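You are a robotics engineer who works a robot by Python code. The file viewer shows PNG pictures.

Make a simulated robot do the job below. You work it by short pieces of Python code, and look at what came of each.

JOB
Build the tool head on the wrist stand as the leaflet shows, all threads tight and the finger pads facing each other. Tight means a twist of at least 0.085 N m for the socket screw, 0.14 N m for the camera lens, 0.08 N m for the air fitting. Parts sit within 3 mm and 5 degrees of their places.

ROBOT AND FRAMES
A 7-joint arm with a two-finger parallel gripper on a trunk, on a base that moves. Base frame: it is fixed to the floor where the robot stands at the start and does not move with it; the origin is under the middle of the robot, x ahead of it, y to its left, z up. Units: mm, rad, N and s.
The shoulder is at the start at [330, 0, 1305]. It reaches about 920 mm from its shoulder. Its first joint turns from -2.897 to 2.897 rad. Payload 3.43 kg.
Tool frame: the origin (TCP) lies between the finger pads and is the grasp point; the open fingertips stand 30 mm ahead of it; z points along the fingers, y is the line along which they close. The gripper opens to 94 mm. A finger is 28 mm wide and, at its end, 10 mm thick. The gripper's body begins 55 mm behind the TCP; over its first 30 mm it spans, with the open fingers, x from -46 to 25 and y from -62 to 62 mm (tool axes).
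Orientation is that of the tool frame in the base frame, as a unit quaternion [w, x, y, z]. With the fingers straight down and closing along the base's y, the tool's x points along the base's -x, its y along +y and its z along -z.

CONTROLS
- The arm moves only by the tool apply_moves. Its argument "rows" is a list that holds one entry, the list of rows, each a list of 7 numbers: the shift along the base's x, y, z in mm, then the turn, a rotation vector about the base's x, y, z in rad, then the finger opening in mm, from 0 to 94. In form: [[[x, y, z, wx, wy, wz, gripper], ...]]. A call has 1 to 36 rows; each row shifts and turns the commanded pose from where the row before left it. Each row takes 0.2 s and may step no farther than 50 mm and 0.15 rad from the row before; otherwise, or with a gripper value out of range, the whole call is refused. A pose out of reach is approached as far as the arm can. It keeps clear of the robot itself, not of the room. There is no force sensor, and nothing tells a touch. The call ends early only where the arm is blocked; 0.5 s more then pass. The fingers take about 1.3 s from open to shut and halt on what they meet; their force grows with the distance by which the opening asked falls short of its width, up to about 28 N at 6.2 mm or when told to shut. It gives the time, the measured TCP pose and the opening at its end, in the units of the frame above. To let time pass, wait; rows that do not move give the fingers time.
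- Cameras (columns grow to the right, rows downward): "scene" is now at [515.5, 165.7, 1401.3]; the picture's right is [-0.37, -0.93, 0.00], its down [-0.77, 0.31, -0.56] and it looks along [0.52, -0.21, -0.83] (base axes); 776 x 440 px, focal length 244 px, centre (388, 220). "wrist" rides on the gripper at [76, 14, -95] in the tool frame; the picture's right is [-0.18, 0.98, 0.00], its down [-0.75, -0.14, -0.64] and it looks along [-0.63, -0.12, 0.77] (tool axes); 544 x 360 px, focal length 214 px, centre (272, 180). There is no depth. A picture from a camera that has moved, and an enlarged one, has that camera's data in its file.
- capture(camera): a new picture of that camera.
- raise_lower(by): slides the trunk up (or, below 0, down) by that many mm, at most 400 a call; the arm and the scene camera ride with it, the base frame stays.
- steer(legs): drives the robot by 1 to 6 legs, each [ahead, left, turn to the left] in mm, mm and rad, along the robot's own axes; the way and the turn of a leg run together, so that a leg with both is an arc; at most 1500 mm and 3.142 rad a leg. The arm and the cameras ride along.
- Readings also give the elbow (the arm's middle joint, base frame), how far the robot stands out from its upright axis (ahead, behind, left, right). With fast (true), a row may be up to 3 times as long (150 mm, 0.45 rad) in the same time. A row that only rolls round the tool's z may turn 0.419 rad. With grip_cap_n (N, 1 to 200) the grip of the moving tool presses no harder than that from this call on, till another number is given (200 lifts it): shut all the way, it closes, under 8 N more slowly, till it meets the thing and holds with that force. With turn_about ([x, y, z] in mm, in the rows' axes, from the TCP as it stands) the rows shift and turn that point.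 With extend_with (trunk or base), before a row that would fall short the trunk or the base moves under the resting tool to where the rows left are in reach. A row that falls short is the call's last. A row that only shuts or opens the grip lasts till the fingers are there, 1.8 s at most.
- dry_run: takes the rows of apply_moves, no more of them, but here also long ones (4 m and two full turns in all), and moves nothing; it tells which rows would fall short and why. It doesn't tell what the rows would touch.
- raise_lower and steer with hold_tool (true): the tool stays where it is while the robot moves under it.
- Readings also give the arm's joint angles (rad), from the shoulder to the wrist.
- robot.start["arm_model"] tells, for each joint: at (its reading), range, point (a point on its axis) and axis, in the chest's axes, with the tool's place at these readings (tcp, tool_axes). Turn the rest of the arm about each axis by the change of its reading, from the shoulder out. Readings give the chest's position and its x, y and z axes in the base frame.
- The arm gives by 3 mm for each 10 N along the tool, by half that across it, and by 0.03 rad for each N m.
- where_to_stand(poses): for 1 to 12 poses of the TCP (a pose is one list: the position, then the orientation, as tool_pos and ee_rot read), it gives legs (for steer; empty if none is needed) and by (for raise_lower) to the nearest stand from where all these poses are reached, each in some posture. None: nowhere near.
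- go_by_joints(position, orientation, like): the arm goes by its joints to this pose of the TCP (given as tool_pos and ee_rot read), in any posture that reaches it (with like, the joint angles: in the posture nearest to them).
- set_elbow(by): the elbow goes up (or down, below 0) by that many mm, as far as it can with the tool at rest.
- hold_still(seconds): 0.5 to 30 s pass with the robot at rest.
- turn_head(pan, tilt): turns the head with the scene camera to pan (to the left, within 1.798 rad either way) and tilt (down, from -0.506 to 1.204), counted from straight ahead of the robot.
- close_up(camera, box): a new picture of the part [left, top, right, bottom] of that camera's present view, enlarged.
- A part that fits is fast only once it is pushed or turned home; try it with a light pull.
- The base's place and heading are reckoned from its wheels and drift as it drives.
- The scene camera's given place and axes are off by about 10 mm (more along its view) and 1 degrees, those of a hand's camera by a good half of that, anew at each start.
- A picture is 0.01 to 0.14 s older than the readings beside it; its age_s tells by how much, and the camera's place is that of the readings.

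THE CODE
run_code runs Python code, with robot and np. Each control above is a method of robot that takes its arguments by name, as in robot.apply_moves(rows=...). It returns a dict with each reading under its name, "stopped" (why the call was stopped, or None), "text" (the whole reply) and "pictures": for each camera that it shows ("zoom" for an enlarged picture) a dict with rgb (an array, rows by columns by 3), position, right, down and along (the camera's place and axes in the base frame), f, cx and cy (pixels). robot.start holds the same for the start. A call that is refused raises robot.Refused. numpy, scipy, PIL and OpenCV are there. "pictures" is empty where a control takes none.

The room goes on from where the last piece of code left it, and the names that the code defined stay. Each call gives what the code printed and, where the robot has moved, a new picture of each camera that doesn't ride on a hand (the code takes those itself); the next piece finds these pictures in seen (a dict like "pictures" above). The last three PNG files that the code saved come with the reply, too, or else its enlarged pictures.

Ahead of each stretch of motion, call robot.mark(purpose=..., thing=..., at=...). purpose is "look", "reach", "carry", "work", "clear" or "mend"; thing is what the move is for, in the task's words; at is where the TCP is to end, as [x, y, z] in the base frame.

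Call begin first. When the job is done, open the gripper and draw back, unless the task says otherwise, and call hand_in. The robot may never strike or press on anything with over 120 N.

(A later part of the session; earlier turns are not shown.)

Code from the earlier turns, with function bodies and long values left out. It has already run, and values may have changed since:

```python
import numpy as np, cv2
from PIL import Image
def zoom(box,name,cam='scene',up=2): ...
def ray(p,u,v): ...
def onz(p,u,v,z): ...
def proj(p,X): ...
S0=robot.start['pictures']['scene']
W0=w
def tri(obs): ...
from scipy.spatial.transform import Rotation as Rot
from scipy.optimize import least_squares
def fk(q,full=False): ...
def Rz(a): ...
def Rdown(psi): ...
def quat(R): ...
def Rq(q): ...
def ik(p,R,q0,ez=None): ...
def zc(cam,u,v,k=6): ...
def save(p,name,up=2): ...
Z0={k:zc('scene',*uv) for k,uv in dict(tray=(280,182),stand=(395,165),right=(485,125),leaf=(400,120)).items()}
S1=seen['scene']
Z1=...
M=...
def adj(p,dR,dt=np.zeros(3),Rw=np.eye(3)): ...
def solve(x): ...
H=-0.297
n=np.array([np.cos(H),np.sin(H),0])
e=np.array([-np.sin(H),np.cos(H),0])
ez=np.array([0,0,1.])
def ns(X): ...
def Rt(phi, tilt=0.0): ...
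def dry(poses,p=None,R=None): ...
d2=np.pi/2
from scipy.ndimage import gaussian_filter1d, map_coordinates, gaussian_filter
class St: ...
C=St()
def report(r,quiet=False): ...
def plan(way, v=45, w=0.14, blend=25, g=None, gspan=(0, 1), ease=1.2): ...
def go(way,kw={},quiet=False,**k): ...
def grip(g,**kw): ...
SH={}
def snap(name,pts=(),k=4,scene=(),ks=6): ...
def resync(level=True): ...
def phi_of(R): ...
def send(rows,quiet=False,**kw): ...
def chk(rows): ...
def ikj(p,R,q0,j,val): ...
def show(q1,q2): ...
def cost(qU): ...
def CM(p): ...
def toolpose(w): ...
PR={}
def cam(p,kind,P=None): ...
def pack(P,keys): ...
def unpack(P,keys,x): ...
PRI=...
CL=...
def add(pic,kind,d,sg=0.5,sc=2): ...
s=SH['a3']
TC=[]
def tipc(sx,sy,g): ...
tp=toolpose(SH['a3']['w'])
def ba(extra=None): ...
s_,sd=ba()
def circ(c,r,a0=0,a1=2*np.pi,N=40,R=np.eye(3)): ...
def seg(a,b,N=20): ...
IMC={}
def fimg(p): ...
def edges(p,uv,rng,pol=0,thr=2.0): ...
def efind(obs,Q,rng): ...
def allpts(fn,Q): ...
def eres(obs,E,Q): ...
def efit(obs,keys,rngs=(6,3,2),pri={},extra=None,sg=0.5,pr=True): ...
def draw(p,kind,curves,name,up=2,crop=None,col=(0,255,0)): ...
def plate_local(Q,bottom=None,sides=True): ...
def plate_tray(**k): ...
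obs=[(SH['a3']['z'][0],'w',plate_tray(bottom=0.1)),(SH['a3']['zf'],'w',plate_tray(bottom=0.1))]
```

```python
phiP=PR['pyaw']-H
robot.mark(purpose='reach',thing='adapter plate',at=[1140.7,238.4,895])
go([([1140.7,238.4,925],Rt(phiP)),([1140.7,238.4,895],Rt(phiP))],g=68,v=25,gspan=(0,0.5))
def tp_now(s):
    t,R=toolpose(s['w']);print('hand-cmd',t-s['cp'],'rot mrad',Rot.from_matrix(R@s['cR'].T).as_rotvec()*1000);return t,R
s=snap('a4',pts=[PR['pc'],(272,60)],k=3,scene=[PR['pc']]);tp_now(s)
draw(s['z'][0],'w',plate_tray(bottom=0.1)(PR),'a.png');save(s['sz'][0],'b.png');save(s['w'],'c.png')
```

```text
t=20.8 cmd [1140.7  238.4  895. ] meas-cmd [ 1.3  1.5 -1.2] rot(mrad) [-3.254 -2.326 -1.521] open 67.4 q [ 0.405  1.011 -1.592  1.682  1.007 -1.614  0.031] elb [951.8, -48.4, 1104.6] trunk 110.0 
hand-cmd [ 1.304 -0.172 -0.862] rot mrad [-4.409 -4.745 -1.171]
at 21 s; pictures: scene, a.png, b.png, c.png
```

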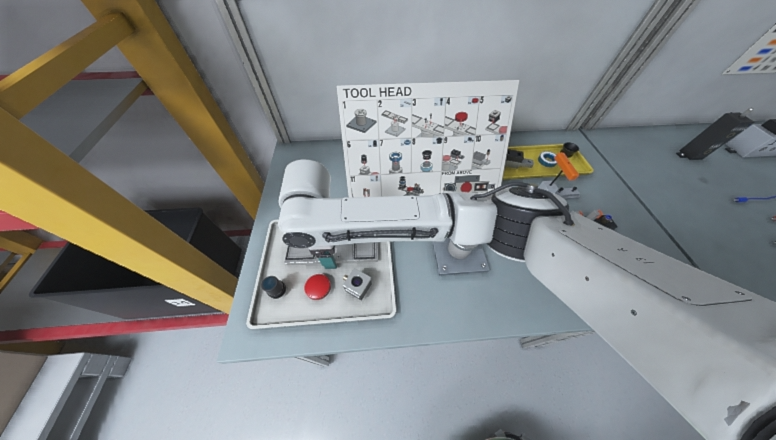

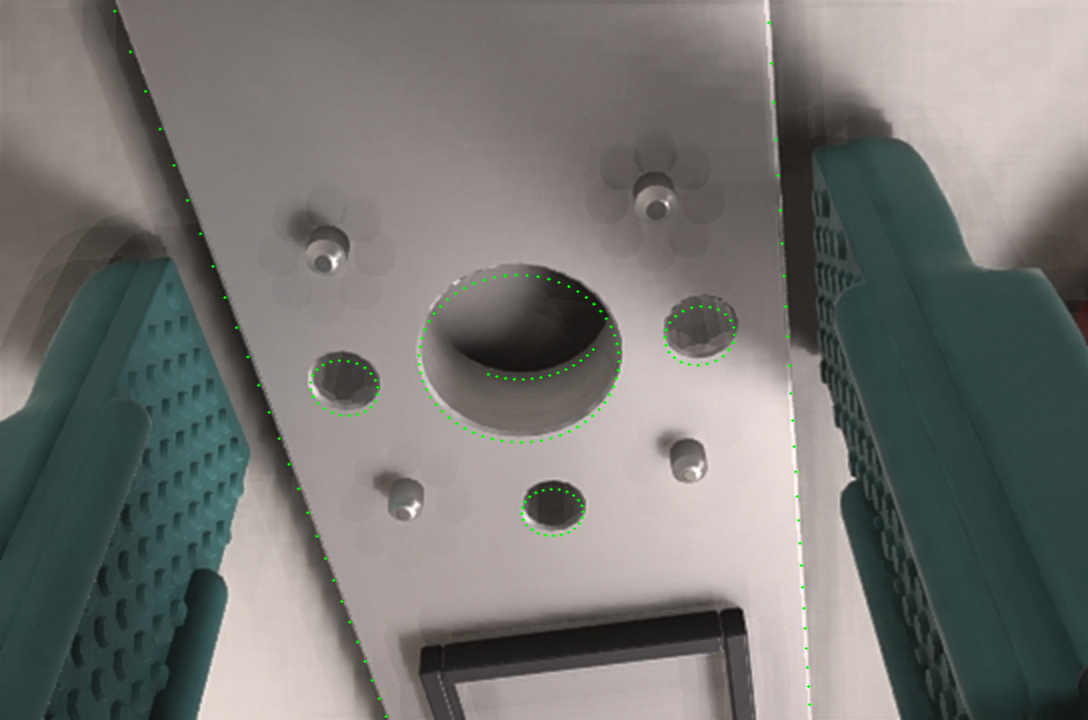

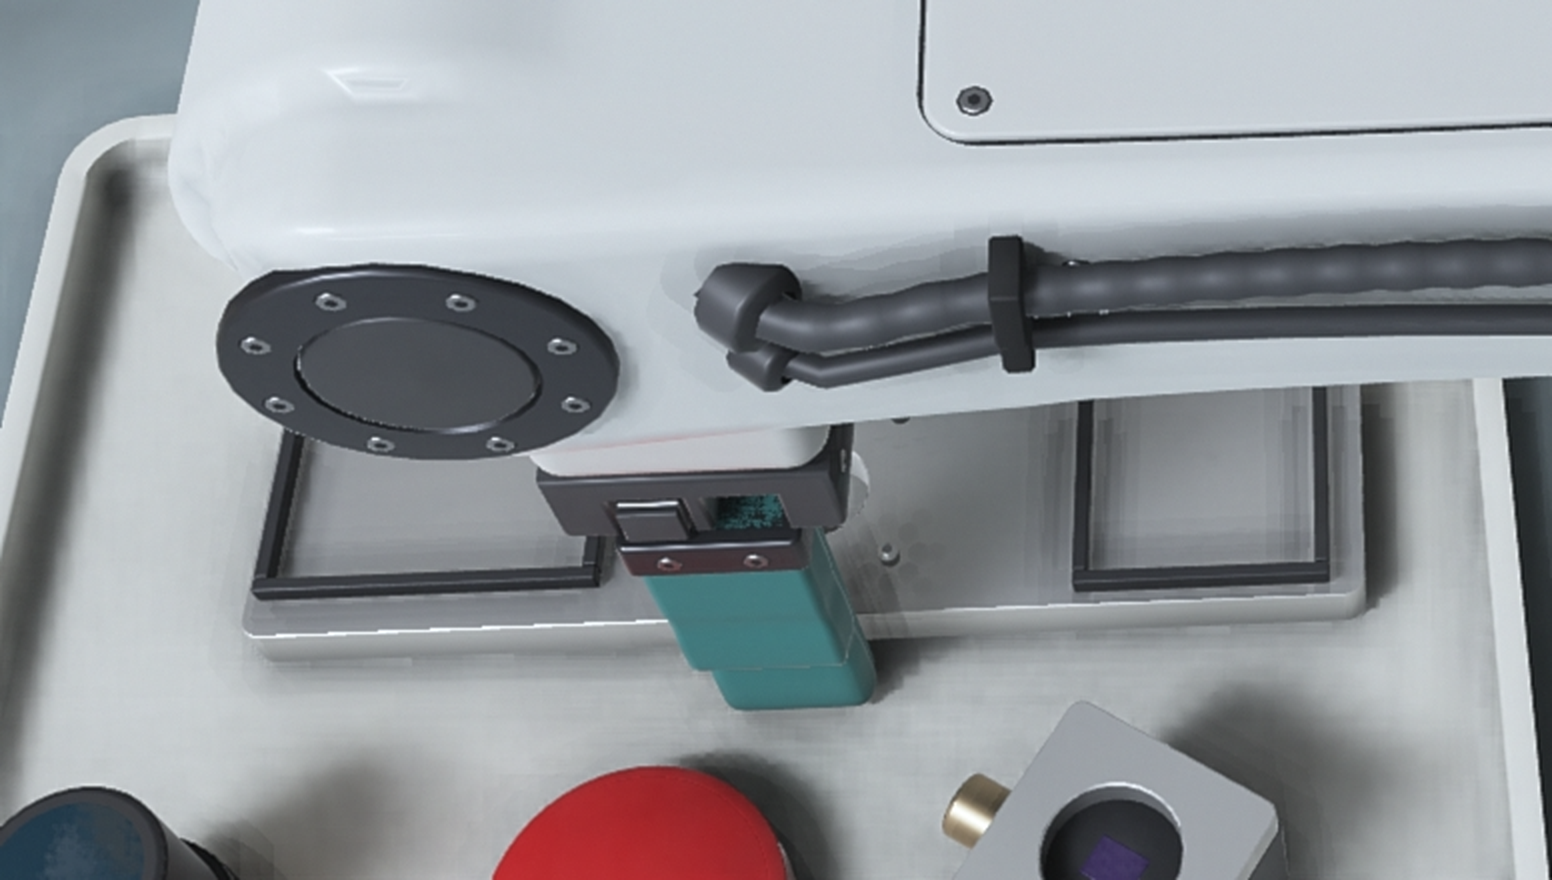

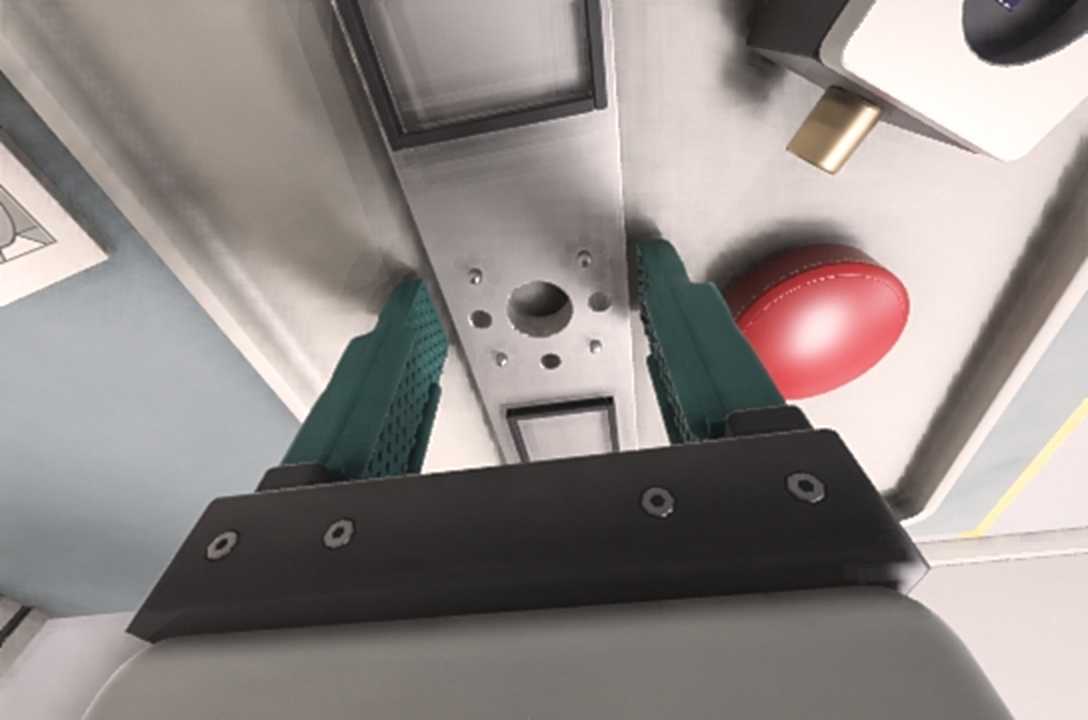

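```python
def click_res(Q,only=None):
    r=[];cache={}
    for p,kind,k,u,v,sg in CL:
        if only and k not in only: continue
        if id(p) not in cache: cache[id(p)]=cam(p,kind,Q)
        r+=list((proj(cache[id(p)],Q[k])-[u,v])/sg)
    for p,kind,(t,R),fn,u,v,sg in TC:
        if id(p) not in cache: cache[id(p)]=cam(p,kind,Q)
        r+=list((proj(cache[id(p)],t+R@fn(Q))-[u,v])/sg)
    return np.array(r)
tp=toolpose(SH['a4']['w'])
for sx,sy,u,v in [(1,-1,168,256),(-1,-1,250,455),(1,1,812,150)]:
    TC.append((SH['a4']['z'][0],'w',tp,tipc(sx,sy,67.4),u/2,v/2,0.6))
OB_plate=[(SH['a3']['z'][0],'w',plate_tray(bottom=0.1)),(SH['a4']['z'][0],'w',plate_tray(bottom=0.1)),(SH['a4']['z'][1],'w',plate_tray()),(SH['a2']['z'][0],'w',plate_tray())]
pk=['pc','pyaw','pR','pa','pb','pr1','pr2','pw','pt']
efit(OB_plate,['wr','wt','fa','fb']+pk,rngs=(7,3,2),pri={k:PRI[k] for k in ('wr','wt','fa','fb')},extra=lambda Q:click_res(Q,only=['none']),sg=1.0)
print(click_res(PR,only=['none']))
draw(SH['a4']['z'][0],'w',plate_tray(bottom=0.1)(PR),'a.png');draw(SH['a2']['z'][0],'w',plate_tray()(PR),'b.png');draw(SH['a3']['z'][0],'w',plate_tray(bottom=.1)(PR),'c.png')
```

```text
med|res| px [0.21, 0.49, 0.28, 0.33] n [209, 198, 24, 129]
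   wr [ 0.008  0.008 -0.005] +- [0.001 0.001 0.002]
   wt [1.569 0.78  2.666] +- [0.152 0.172 0.493]
   fa 13.663 +- 0.1188
   fb 0.531 +- 0.1575
   pc [1140.348  238.059  873.67 ] +- [0.171 0.224 0.366]
   pyaw 1.2422 +- 0.0025
   pR 10.5679 +- 0.0324
   pa 19.0517 +- 0.057
   pb 21.0619 +- 0.0695
   pr1 3.6462 +- 0.0358
   pr2 3.5348 +- 0.0428
   pw 28.1464 +- 0.0406
   pt 12.6371 +- 0.1387
[-0.425 -0.006 -1.415  1.367  0.358  1.042  0.226 -1.03   0.664 -0.339  0.081 -0.636 -0.768 -1.331  3.018  0.111  0.951 -0.444 -0.368 -0.525]
at 21 s; pictures: a.png, b.png, c.png
```

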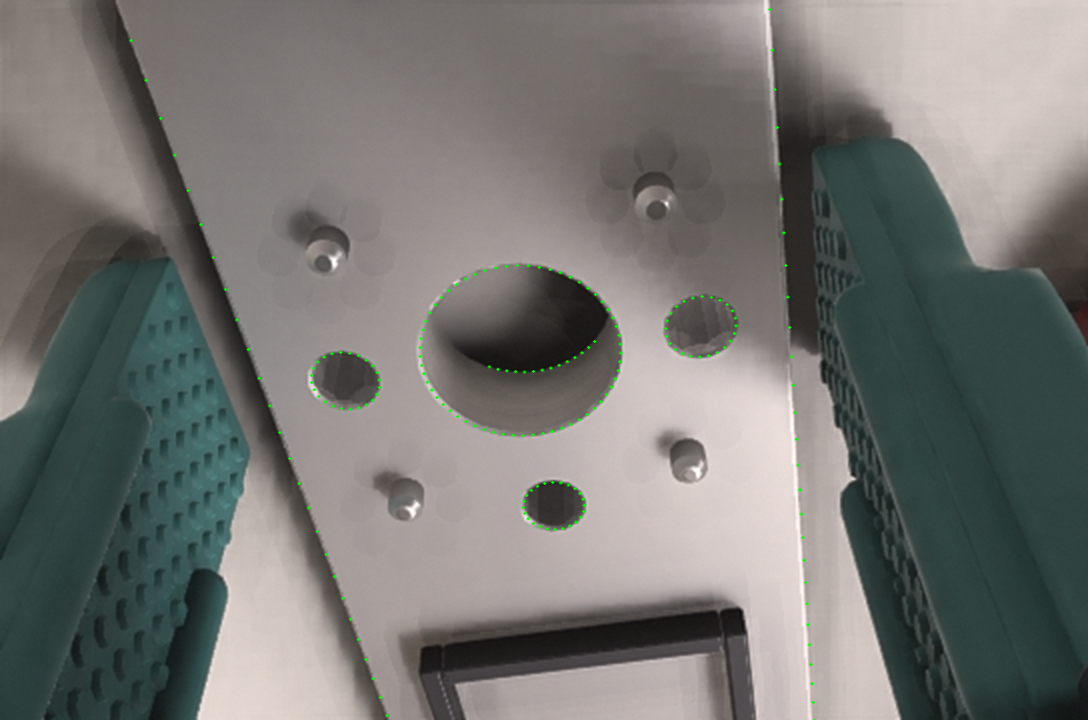

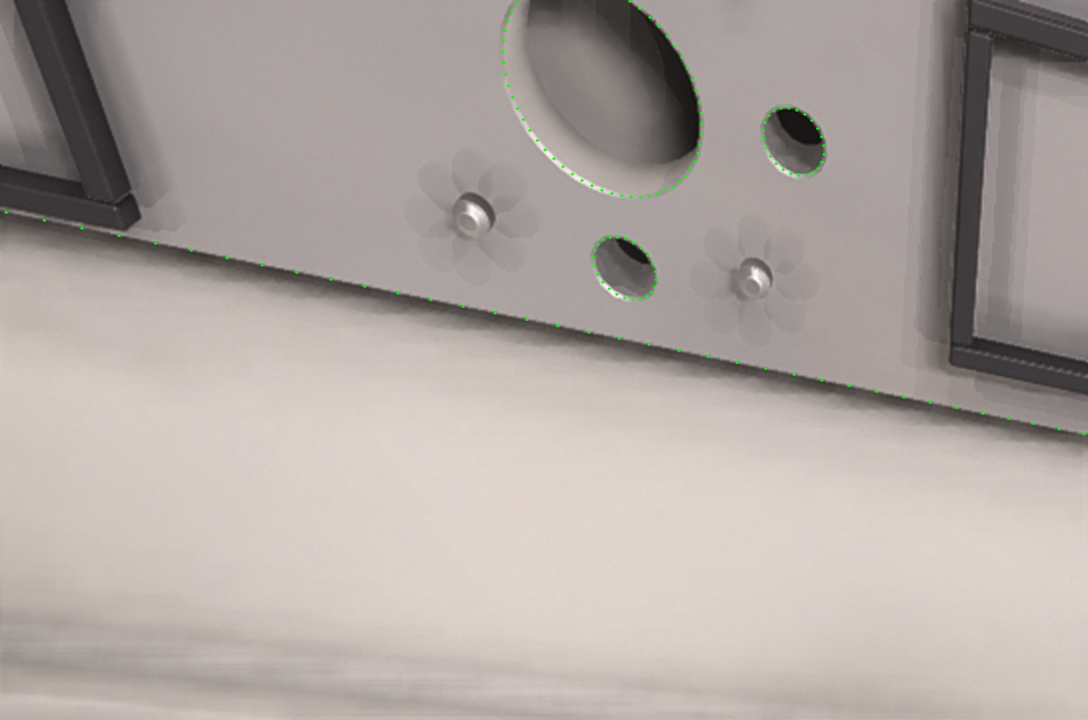

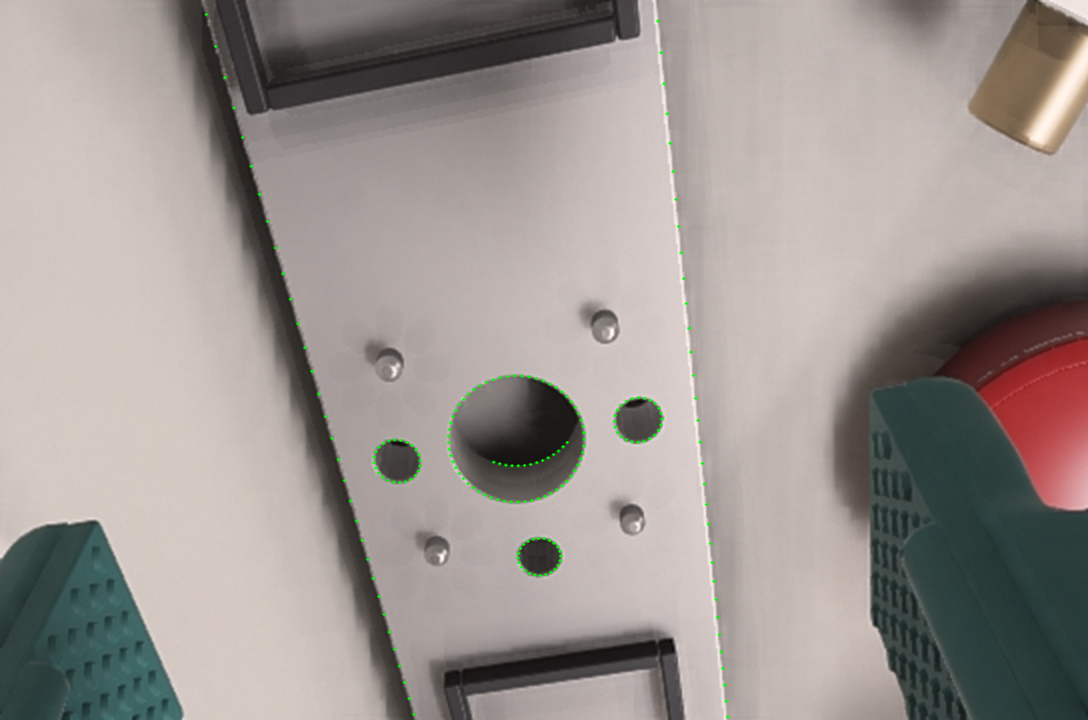

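```python
def NS(a,b,z): return a*n+b*e+z*ez
send([[-1.4,0,0.5,0,0,0,62],[0,0,0,0,0,0,0]])
robot.mark(purpose='carry',thing='adapter plate to the wrist stand',at=[1033,-54,965])
rows=plan([(C.p+[0,0,85],C.R),(NS(1028,470,1005),Rt(1.15)),(NS(1035,370,1010),Rt(0.45))],v=35,w=0.12)
t=chk(rows);print(t)
if t.startswith('every') and 50<C.r['opening']<60:
    send(rows)
    s=snap('b0',pts=[PR['st_near']*.5+PR['st_boss']*.5,(272,155)],k=3.5,scene=[PR['st_boss']]);tp_now(s)
    save(s['w'],'a.png');save(s['z'][0],'b.png');save(s['z'][1],'c.png')
```

```text
t=22.0 cmd [1139.3  238.4  895.5] meas-cmd [ 0.2 -1.1  0.2] rot(mrad) [-3.253 -2.326 -4.31 ] open 56.0 q [ 0.41   1.021 -1.606  1.693  1.018 -1.609  0.044] elb [950.5, -48.0, 1109.5] trunk 110.0 
every row is in reach
t=25.1 cmd [1097.968   50.905 1010.   ] meas-cmd [-0.568  2.095 -0.1  ] rot(mrad) [1.994 0.153 1.157] open 56.0 q [ 0.937  1.23  -1.621  2.152  1.257 -1.71   1.045] elb [883.1, -218.6, 1177.2] trunk 110.0 
hand-cmd [-0.567  1.427 -0.903] rot mrad [ 0.217 -3.12   0.719]
at 25 s; pictures: scene, a.png, b.png, c.png
```

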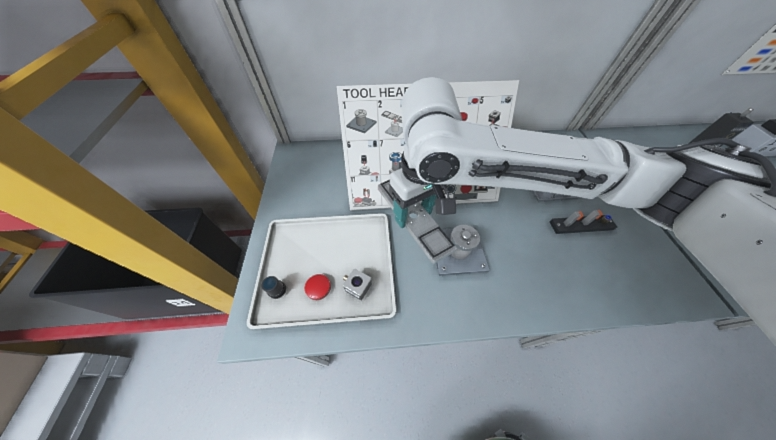

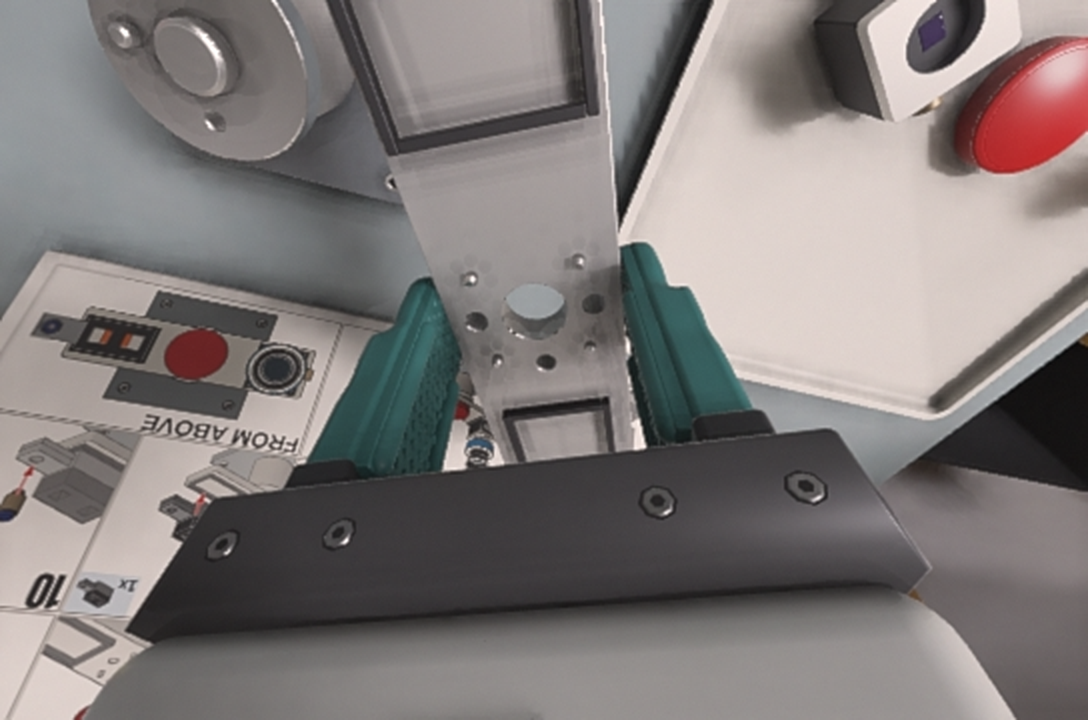

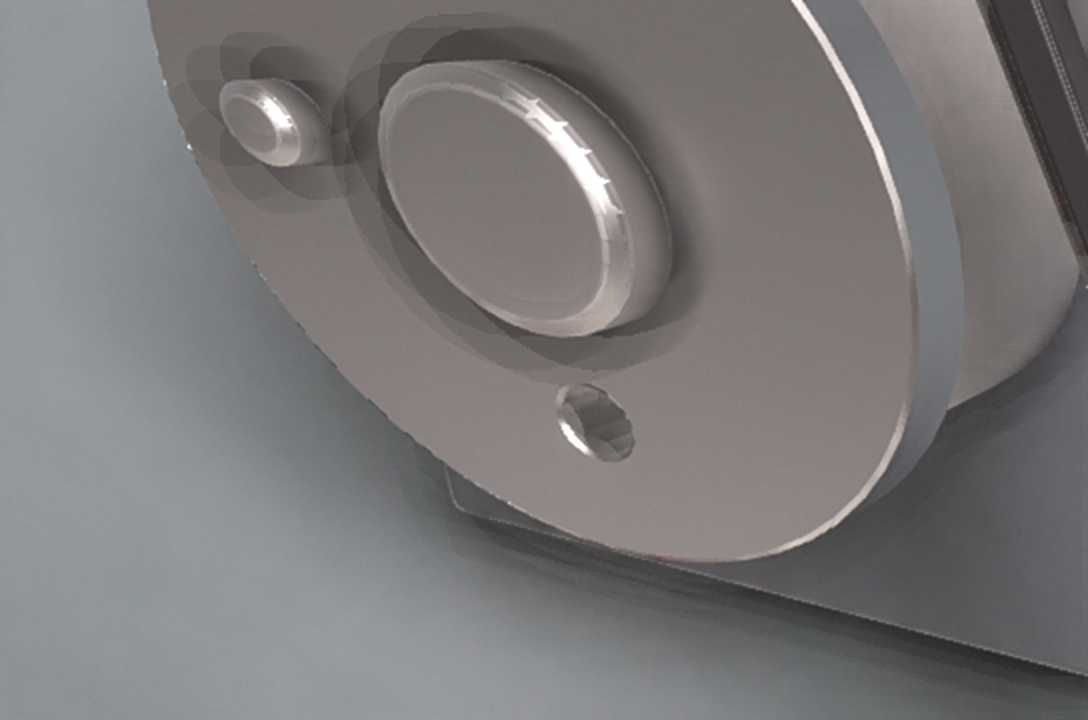

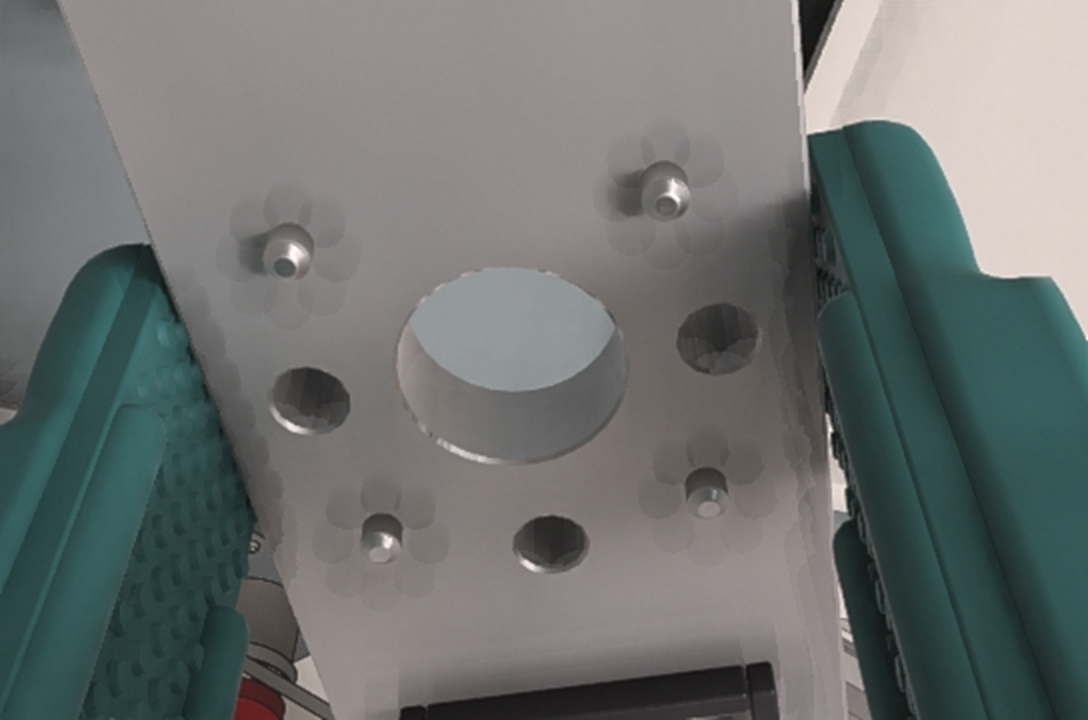

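```python
s['cam']=zc('wrist',465,40,4);s['leaf']=zc('wrist',85,190,3);s['mid']=zc('wrist',260,130,1.7)
rows=plan([(NS(1058,325,1010),Rt(-0.05)),(NS(1055,295,1008),Rt(-0.55))],v=30,w=0.12)
t=chk(rows);print(t)
if t.startswith('every'):
    send(rows)
    s=snap('b1',pts=[PR['st_near']*.5+PR['st_boss']*.5,(272,155)],k=3.0,scene=[PR['st_boss']]);tp_now(s)
    save(s['w'],'a.png');save(s['z'][0],'b.png');save(SH['b0']['cam'],'c.png')
```

```text
every row is in reach
t=27.5 cmd [1095.143  -26.664 1008.   ] meas-cmd [ 0.057 -2.136 -0.1  ] rot(mrad) [ 5.291  2.003 -2.447] open 56.0 q [ 1.108  1.229 -1.618  2.14   1.257 -1.71   1.866] elb [838.6, -251.2, 1179.8] trunk 110.0 
hand-cmd [ 0.51   0.641 -1.228] rot mrad [ 2.17  -1.607 -2.684]
at 28 s; pictures: scene, a.png, b.png, c.png
```

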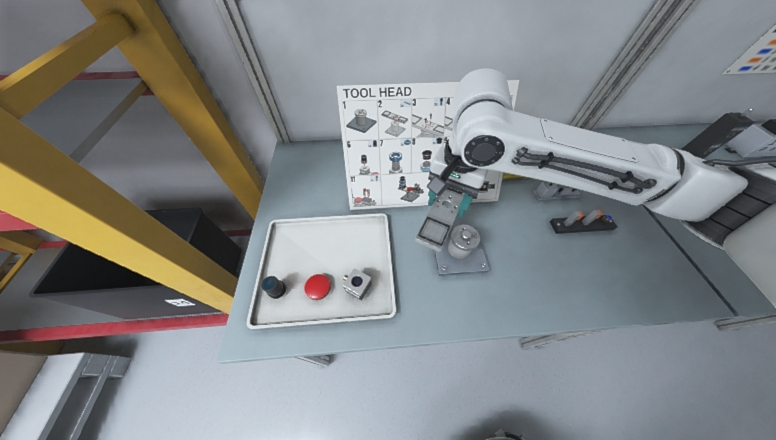

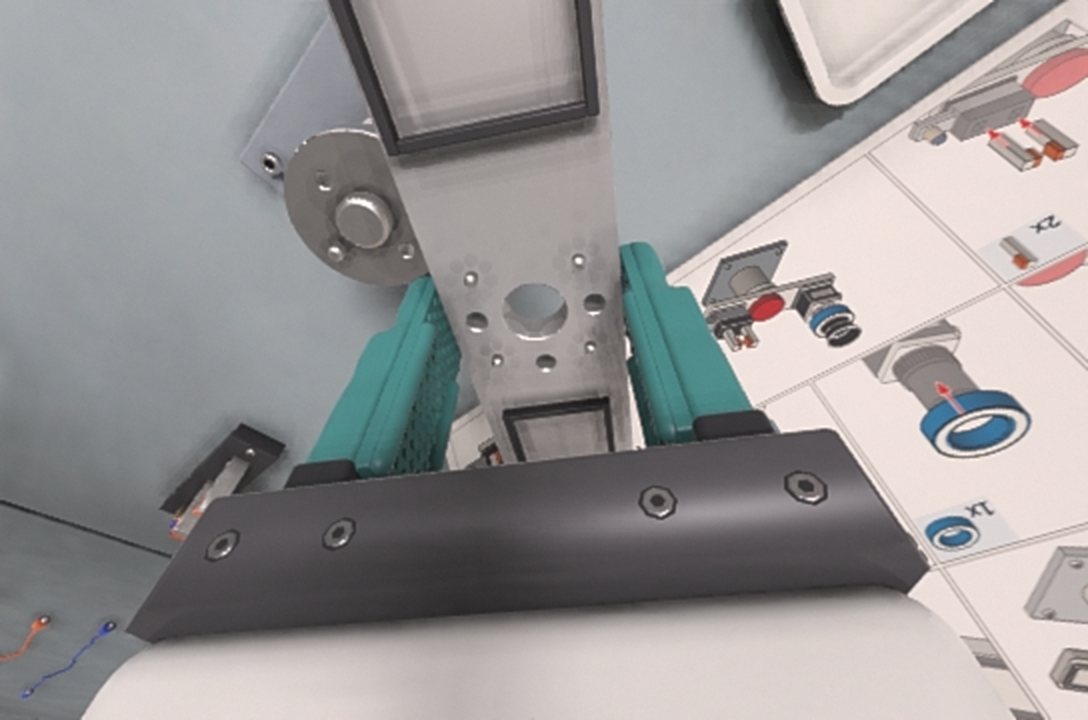

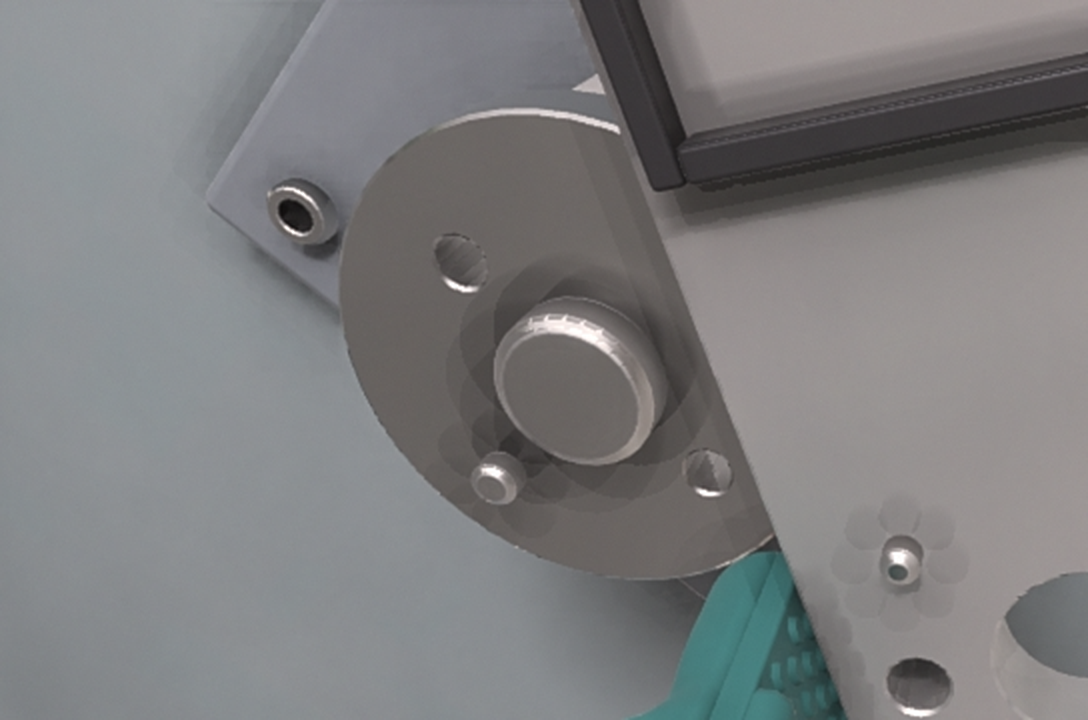

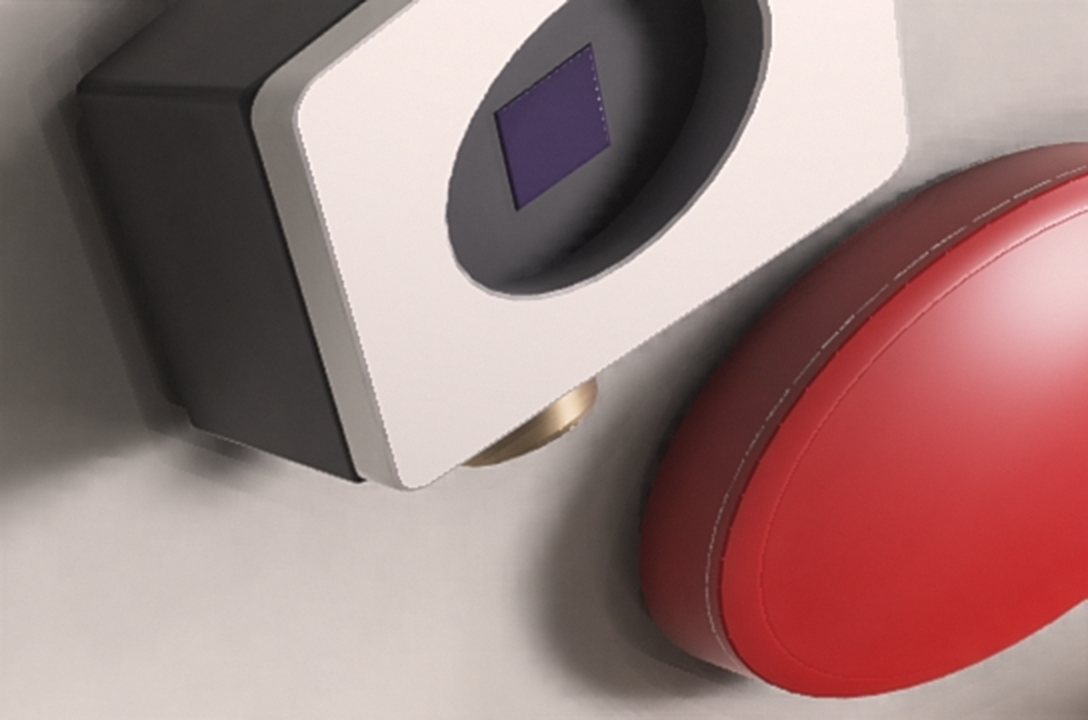

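```python
s['leaf']=zc('wrist',440,170,2.5)
PR.update(fc=np.array([1033.5,-54.6,932.5]),fyaw=H-d2,fR=31.5,fr=3.3,fbr=8.5,fbh=8.,fph=5.,fpr=1.7,fa19=19.)
def flange_local(Q,arc=(0,2*np.pi),holes=(1,-1),top=True):
    L=[circ([0,0,-0.3],Q['fR'],arc[0],arc[1],N=int(16*(arc[1]-arc[0])))]+[circ([0,sy*Q['fa19'],0],Q['fr'],N=24) for sy in holes]
    if top: L+=[circ([0,0,Q['fbh']],Q['fbr'],N=40),circ([21,0,Q['fph']],Q['fpr'],N=14)]
    return L
def flange(**k): return lambda Q:[c@Rz(Q['fyaw']).T+Q['fc'] for c in flange_local(Q,**k)]
b0,b1=SH['b0'],SH['b1']
cw=lambda p:cam(p,'w');cs=lambda p:cam(p,'s')
Xf,rs=tri([(cw(b0['z'][0]),596/2,422/2),(cw(b1['z'][0]),708/2,472/2)]);print(Xf,rs)
Xb,rs=tri([(cw(b0['z'][0]),496/2,199/2),(cw(b1['z'][0]),571/2,392/2)]);print(Xb,rs)
Xp,rs=tri([(cw(b0['z'][0]),252/2,123/2),(cw(b1['z'][0]),493/2,487/2)]);print(Xp,rs)
Xn=onz(cw(b1['z'][0]),461/2,263/2,Xf[2]);print(Xn,np.linalg.norm(Xn-Xf),(Xn+Xf)/2)
add(b0['z'][0],'w',dict(st_boss=(496,199),st_pin=(252,123)),0.8);add(b1['z'][0],'w',dict(st_boss=(571,392),st_pin=(493,487),st_near=(461,263),st_b3=(296,214)),0.8)
add(b0['cam'],'w',dict(cam_sens=(554,127)),0.8)
PR['fc']=(Xn+Xf)/2;PR['fbh']=Xb[2]-Xf[2];PR['fph']=Xp[2]-Xf[2]
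draw(b0['z'][0],'w',flange()(PR),'a.png');draw(b1['z'][0],'w',flange()(PR),'b.png');draw(Z1['stand'],'s',flange()(PR),'c.png')
```

```text
[1050.752  -56.949  933.971] [0.843 0.843]
[1032.296  -51.627  941.198] [1.113 1.113]
[1026.582  -71.882  938.214] [1.023 1.023]
[1015.243  -45.177  933.971] 37.41000839586344 [1032.997  -51.063  933.971]
at 28 s; pictures: a.png, b.png, c.png
```

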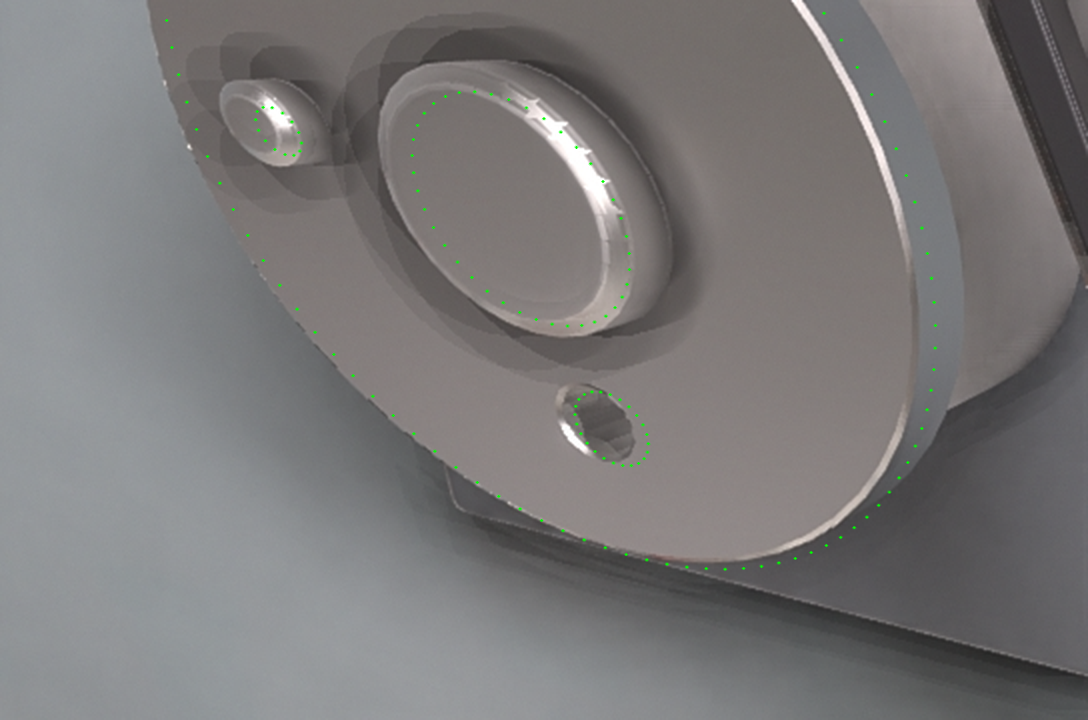

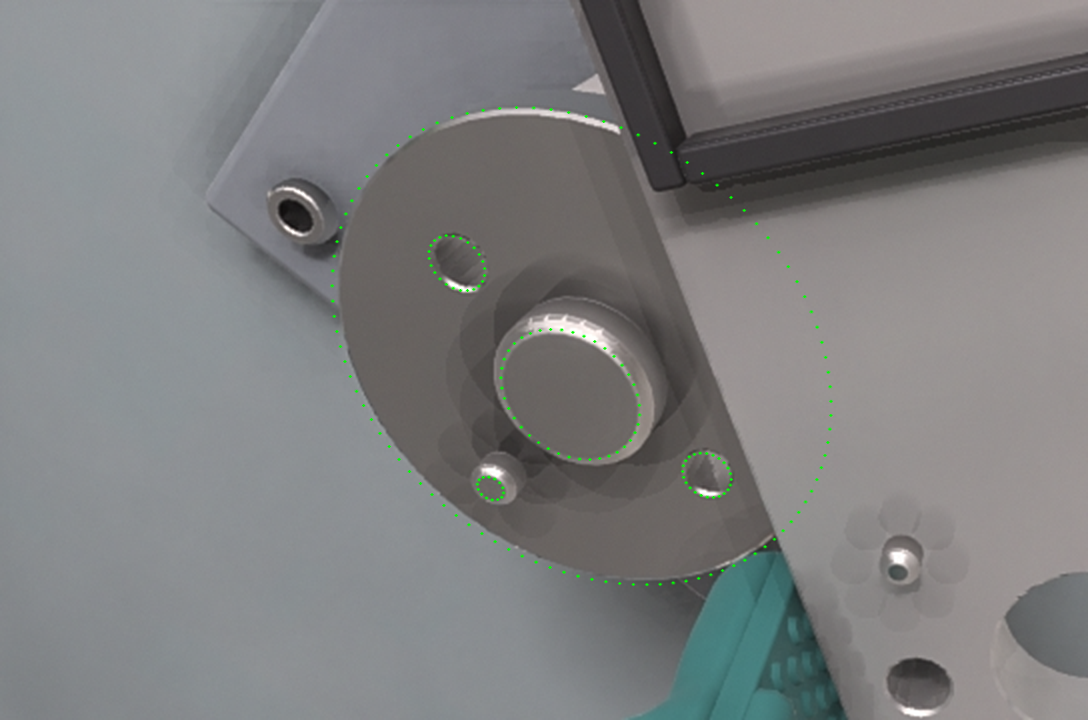

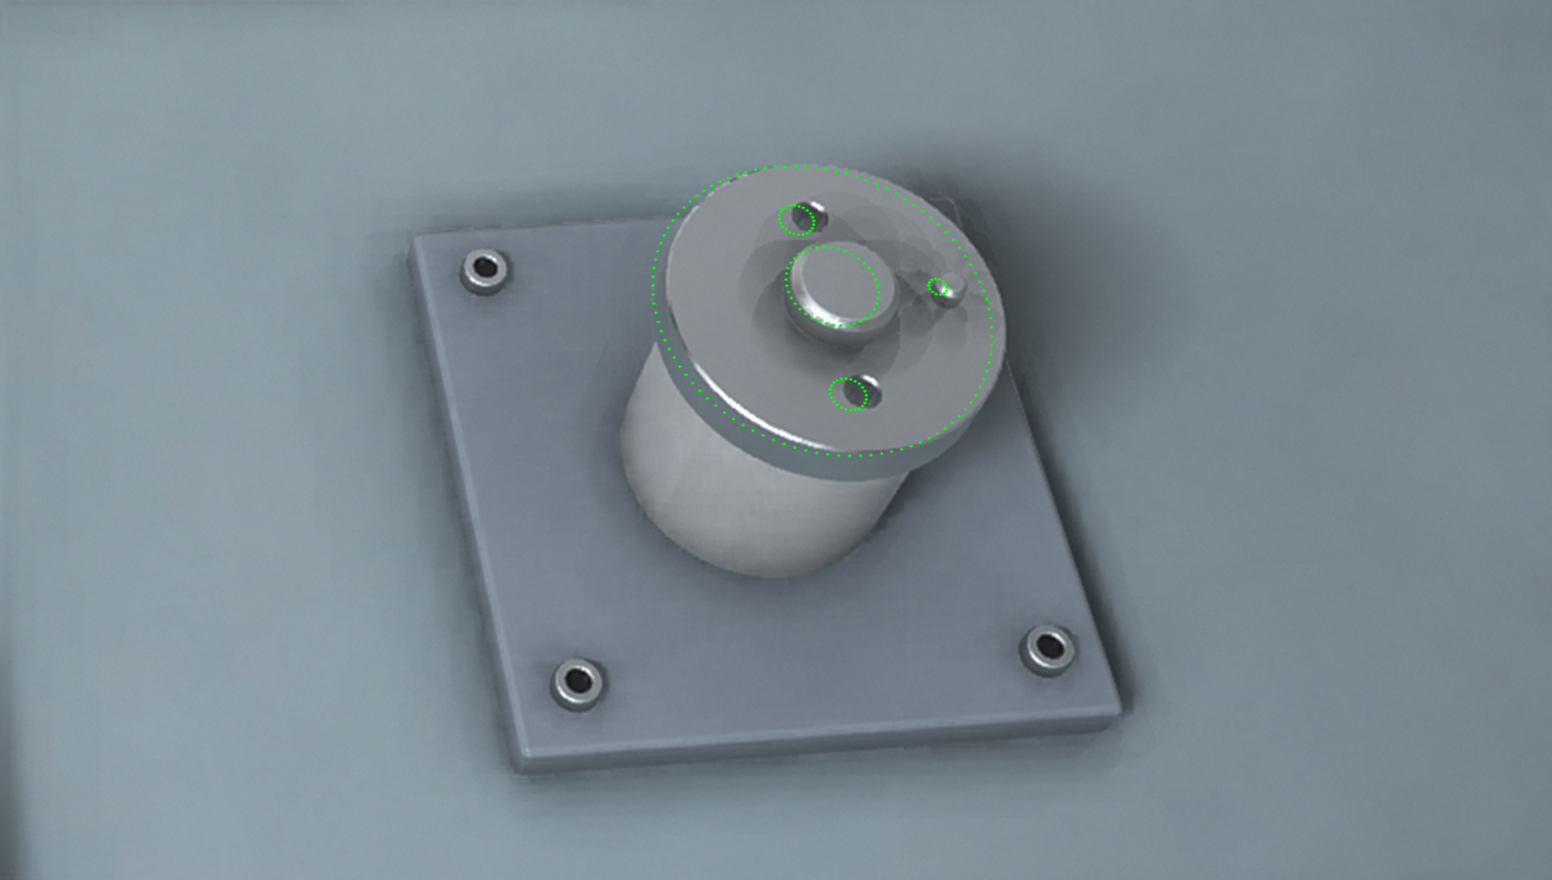

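```python
PR['wf']=0.;PR['sf']=0.
def cam(p,kind,P=None):
    P=PR if P is None else P;q=dict(p);Cm=CM(p);pos=np.array(p['position'],float)
    a,b,c=('wr','wt','wf') if kind=='w' else ('sr','st','sf')
    pos=pos+Cm@P[b];Cm=Cm@Rot.from_rotvec(P[a]).as_matrix();q['f']=p['f']*(1+P[c])
    if kind=='s0': Cm=Rz(P['o0'][2])@Cm;pos=pos+[P['o0'][0],P['o0'][1],0]
    k=p.get('shot')
    if k in P: pos=pos+P[k][:3];Cm=Rot.from_rotvec(P[k][3:]*1e-3).as_matrix()@Cm
    q['right'],q['down'],q['along']=Cm.T;q['position']=pos;return q
PR['st_far']=Xf.copy();add(b0['z'][0],'w',dict(st_far=(596,422)),0.6);add(b1['z'][0],'w',dict(st_far=(708,472)),0.6);add(Z1['stand'],'s',dict(st_far=(810,216)),0.7)
add(SH['a4']['z'][0],'w',dict(pl_c=(520,348),pl_far=(344,380),pl_near=(701,326),pl_pin=(554,505)))
add(SH['a2']['z'][0],'w',dict(pl_far=(625,268),pl_pin=(794,141)))
def showres():
    names={id(v):k+'.'+kk for k,s in SH.items() for kk,v in list(s.items())+[('z%d'%i,z) for i,z in enumerate(s['z'])] if isinstance(v,dict)}
    for p,kind,k,u,v,sg in CL:
        if kind=='w':
            c=cam(p,kind);d=proj(c,PR[k])-[u,v];print(names.get(id(p)),k,d,'mm %.2f'%(np.linalg.norm(d)/c['f']*((PR[k]-c['position'])@c['along'])))
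s_,sd=ba();showres()
PRI['wf']=(0,0.01);PRI['sf']=(0,0.01)
s_,sd=ba();showres();print(PR['wf'],sd['wf'],PR['sf'],sd['sf'])
```

```text
wr [ 4.792  7.84  -2.416] +- [1.935 1.275 0.945]
wt [1.55  0.285 3.655] +- [0.222 0.265 0.437]
sr [ 8.599  4.752 -5.934] +- [1.543 2.129 1.36 ]
st [-11.159  -4.904  -1.525] +- [1.363 0.881 0.634]
o0 [-0.416  2.1   -0.003] +- [0.538 0.921 0.001]
fa 13.519653732006024 +- 0.09817760445011378
fb 0.26038531623884664 +- 0.13214955654923008
a3.z0 pl_c [-0.495 -0.657] mm 0.26
a3.z0 pl_far [-0.56 -0.24] mm 0.19
a3.z0 pl_near [-0.361 -0.705] mm 0.24
a3.z0 pl_pin [-0.565 -0.293] mm 0.21
a3.z1 cam_sens [-0.284  0.061] mm 0.06
a0.w cam_hole [-0.077  1.433] mm 2.42
a0.w lens_top [-0.745 -0.31 ] mm 1.06
a1.w cam_hole [0.952 0.621] mm 1.86
a1.w cap_top [1.229 2.94 ] mm 4.92
a1.w lens_top [ 0.078 -0.081] mm 0.14
a1.w pl_c [1.448 0.278] mm 2.64
a2.w pl_c [ 0.245 -0.496] mm 0.40
a2.w pl_pin [-0.477 -0.085] mm 0.36
a2.w pl_far [-0.16   0.176] mm 0.19
b0.z0 st_boss [ 3.44 -0.02] mm 0.61
b0.z0 st_pin [ 7.417 -0.172] mm 1.31
b1.z0 st_boss [-3.617  2.46 ] mm 1.12
b1.z0 st_pin [-1.305  0.74 ] mm 0.41
b1.z0 st_near [-0.582  1.018] mm 0.30
b1.z0 st_b3 [-0.732  1.565] mm 0.58
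b0.cam cam_sens [ 0.129 -0.191] mm 0.04
b0.z0 st_far [ 1.801 -0.187] mm 0.37
b1.z0 st_far [-1.102  2.578] mm 0.79
a4.z0 pl_c [0.079 1.403] mm 0.30
a4.z0 pl_far [0.034 0.148] mm 0.03
a4.z0 pl_near [0.153 0.329] mm 0.08
a4.z0 pl_pin [-0.31   0.359] mm 0.11
a2.z0 pl_far [ 0.181 -1.481] mm 0.39
a2.z0 pl_pin [ 0.191 -1.735] mm 0.43
wr [ 1.051  6.653 -1.669] +- [2.08  1.208 1.034]
wt [ 1.787 -0.276  7.286] +- [0.215 0.287 1.036]
sr [10.159  7.292 -6.9  ] +- [3.209 2.313 1.478]
st [-12.916  -4.034  -1.852] +- [1.477 1.84  3.709]
o0 [-0.198  2.516 -0.004] +- [0.663 0.928 0.001]
fa 13.461022857630837 +- 0.10216369914369072
fb 0.21422538442507005 +- 0.12949710157613553
wf -0.025521303793070004 +- 0.006849477999323991
sf 0.0005603679728792486 +- 0.006310574209376229
a3.z0 pl_c [-0.367 -0.277] mm 0.14
a3.z0 pl_far [-0.013 -0.022] mm 0.01
a3.z0 pl_near [-0.645 -0.32 ] mm 0.22
a3.z0 pl_pin [-0.514 -0.2  ] mm 0.18
a3.z1 cam_sens [-0.245 -0.201] mm 0.07
a0.w cam_hole [-0.144  1.315] mm 2.27
a0.w lens_top [-1.891  0.034] mm 2.52
a1.w cam_hole [ 1.064 -0.056] mm 1.77
a1.w cap_top [0.766 2.726] mm 4.43
a1.w lens_top [-0.812 -0.276] mm 1.06
a1.w pl_c [ 0.562 -0.462] mm 1.33
a2.w pl_c [ 0.014 -0.595] mm 0.43
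a2.w pl_pin [-0.488 -0.041] mm 0.37
a2.w pl_far [-0.151  0.345] mm 0.29
b0.z0 st_boss [ 1.889 -0.076] mm 0.33
b0.z0 st_pin [ 3.505 -0.833] mm 0.63
b1.z0 st_boss [-2.553  2.403] mm 0.90
b1.z0 st_pin [-0.285  1.279] mm 0.36
b1.z0 st_near [-0.572  0.796] mm 0.25
b1.z0 st_b3 [-0.274  2.169] mm 0.73
b0.cam cam_sens [ 0.165 -0.049] mm 0.03
b0.z0 st_far [ 1.173 -0.174] mm 0.24
b1.z0 st_far [-1.158  2.264] mm 0.71
a4.z0 pl_c [-0.014  1.439] mm 0.30
a4.z0 pl_far [-0.157  0.062] mm 0.04
a4.z0 pl_near [0.225 0.3  ] mm 0.08
a4.z0 pl_pin [-0.368  0.318] mm 0.11
a2.z0 pl_far [ 0.21  -0.974] mm 0.26
a2.z0 pl_pin [ 0.157 -1.602] mm 0.40
-0.025521303793070004 0.006849477999323991 0.0005603679728792486 0.006310574209376229
at 28 s; pictures: none, as the robot has not moved
```

```python
del PRI['wf'],PRI['sf'];PR['wf']=0.;PR['sf']=0.
s_,sd=ba()
# leaflet plane from scene views
LP={}
for nm,a,b in [('TL',(293,36),(337,86)),('TR',(437,33),(520,81)),('BL',(312,143.5),(351,210.5)),('BR',(434,138),(498,201))]:
    LP[nm]=tri([(cam(S0,'s0'),*a),(cam(S1,'s'),*b)])[0];print(nm,ns(LP[nm]))
Lo=(LP['BL']+LP['BR'])/2;Lu=-e.copy();Lv=(LP['TL']+LP['TR'])/2-Lo;Lv-=Lu*(Lv@Lu);Lv/=np.linalg.norm(Lv);print(Lo,Lv)
RES=4.
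gu,gv=np.meshgrid((np.arange(1800)+.5)/RES-225,220-(np.arange(920)+.5)/RES)
GW=Lo+gu[...,None]*Lu+gv[...,None]*Lv
def rect(p,kind):
    uv=proj(cam(p,kind),GW).astype(np.float32)-0.5
    return cv2.remap(p['rgb'],uv[...,0],uv[...,1],cv2.INTER_CUBIC)
b1['sl']=zc('scene',380,175,6)
ims=[rect(Z1['leaf'],'s'),rect(Z0['leaf'],'s0'),rect(b0['leaf'],'w'),rect(b1['leaf'],'w'),rect(b1['w'],'w'),rect(b1['sl'],'s')]
save(np.vstack([np.hstack(ims[:2]),np.hstack(ims[2:4]),np.hstack(ims[4:])]),'a.png',0.45)
import os;print(sorted(os.listdir('.'))[:30])
```

```text
wr [ 4.792  7.84  -2.416] +- [1.935 1.275 0.945]
wt [1.55  0.285 3.655] +- [0.222 0.265 0.437]
sr [ 8.599  4.752 -5.934] +- [1.543 2.129 1.36 ]
st [-11.159  -4.904  -1.525] +- [1.363 0.881 0.634]
o0 [-0.416  2.1   -0.003] +- [0.538 0.921 0.001]
fa 13.519640099632186 +- 0.09817616221985102
fb 0.26036857878768627 +- 0.132147382739355
TL [1303.724  520.148 1121.029]
TR [1292.64   100.923 1123.113]
BL [1145.87   516.997  866.054]
BR [1155.374   93.896  855.531]
[1189.636  -44.659  860.792] [ 0.47  -0.144  0.871]
['.link', '.mark', '.new', '.shown', 'a.png', 'b.png', 'c.png', 'now.json', 'pics', 'printed.txt']
at 28 s; pictures: a.png
```

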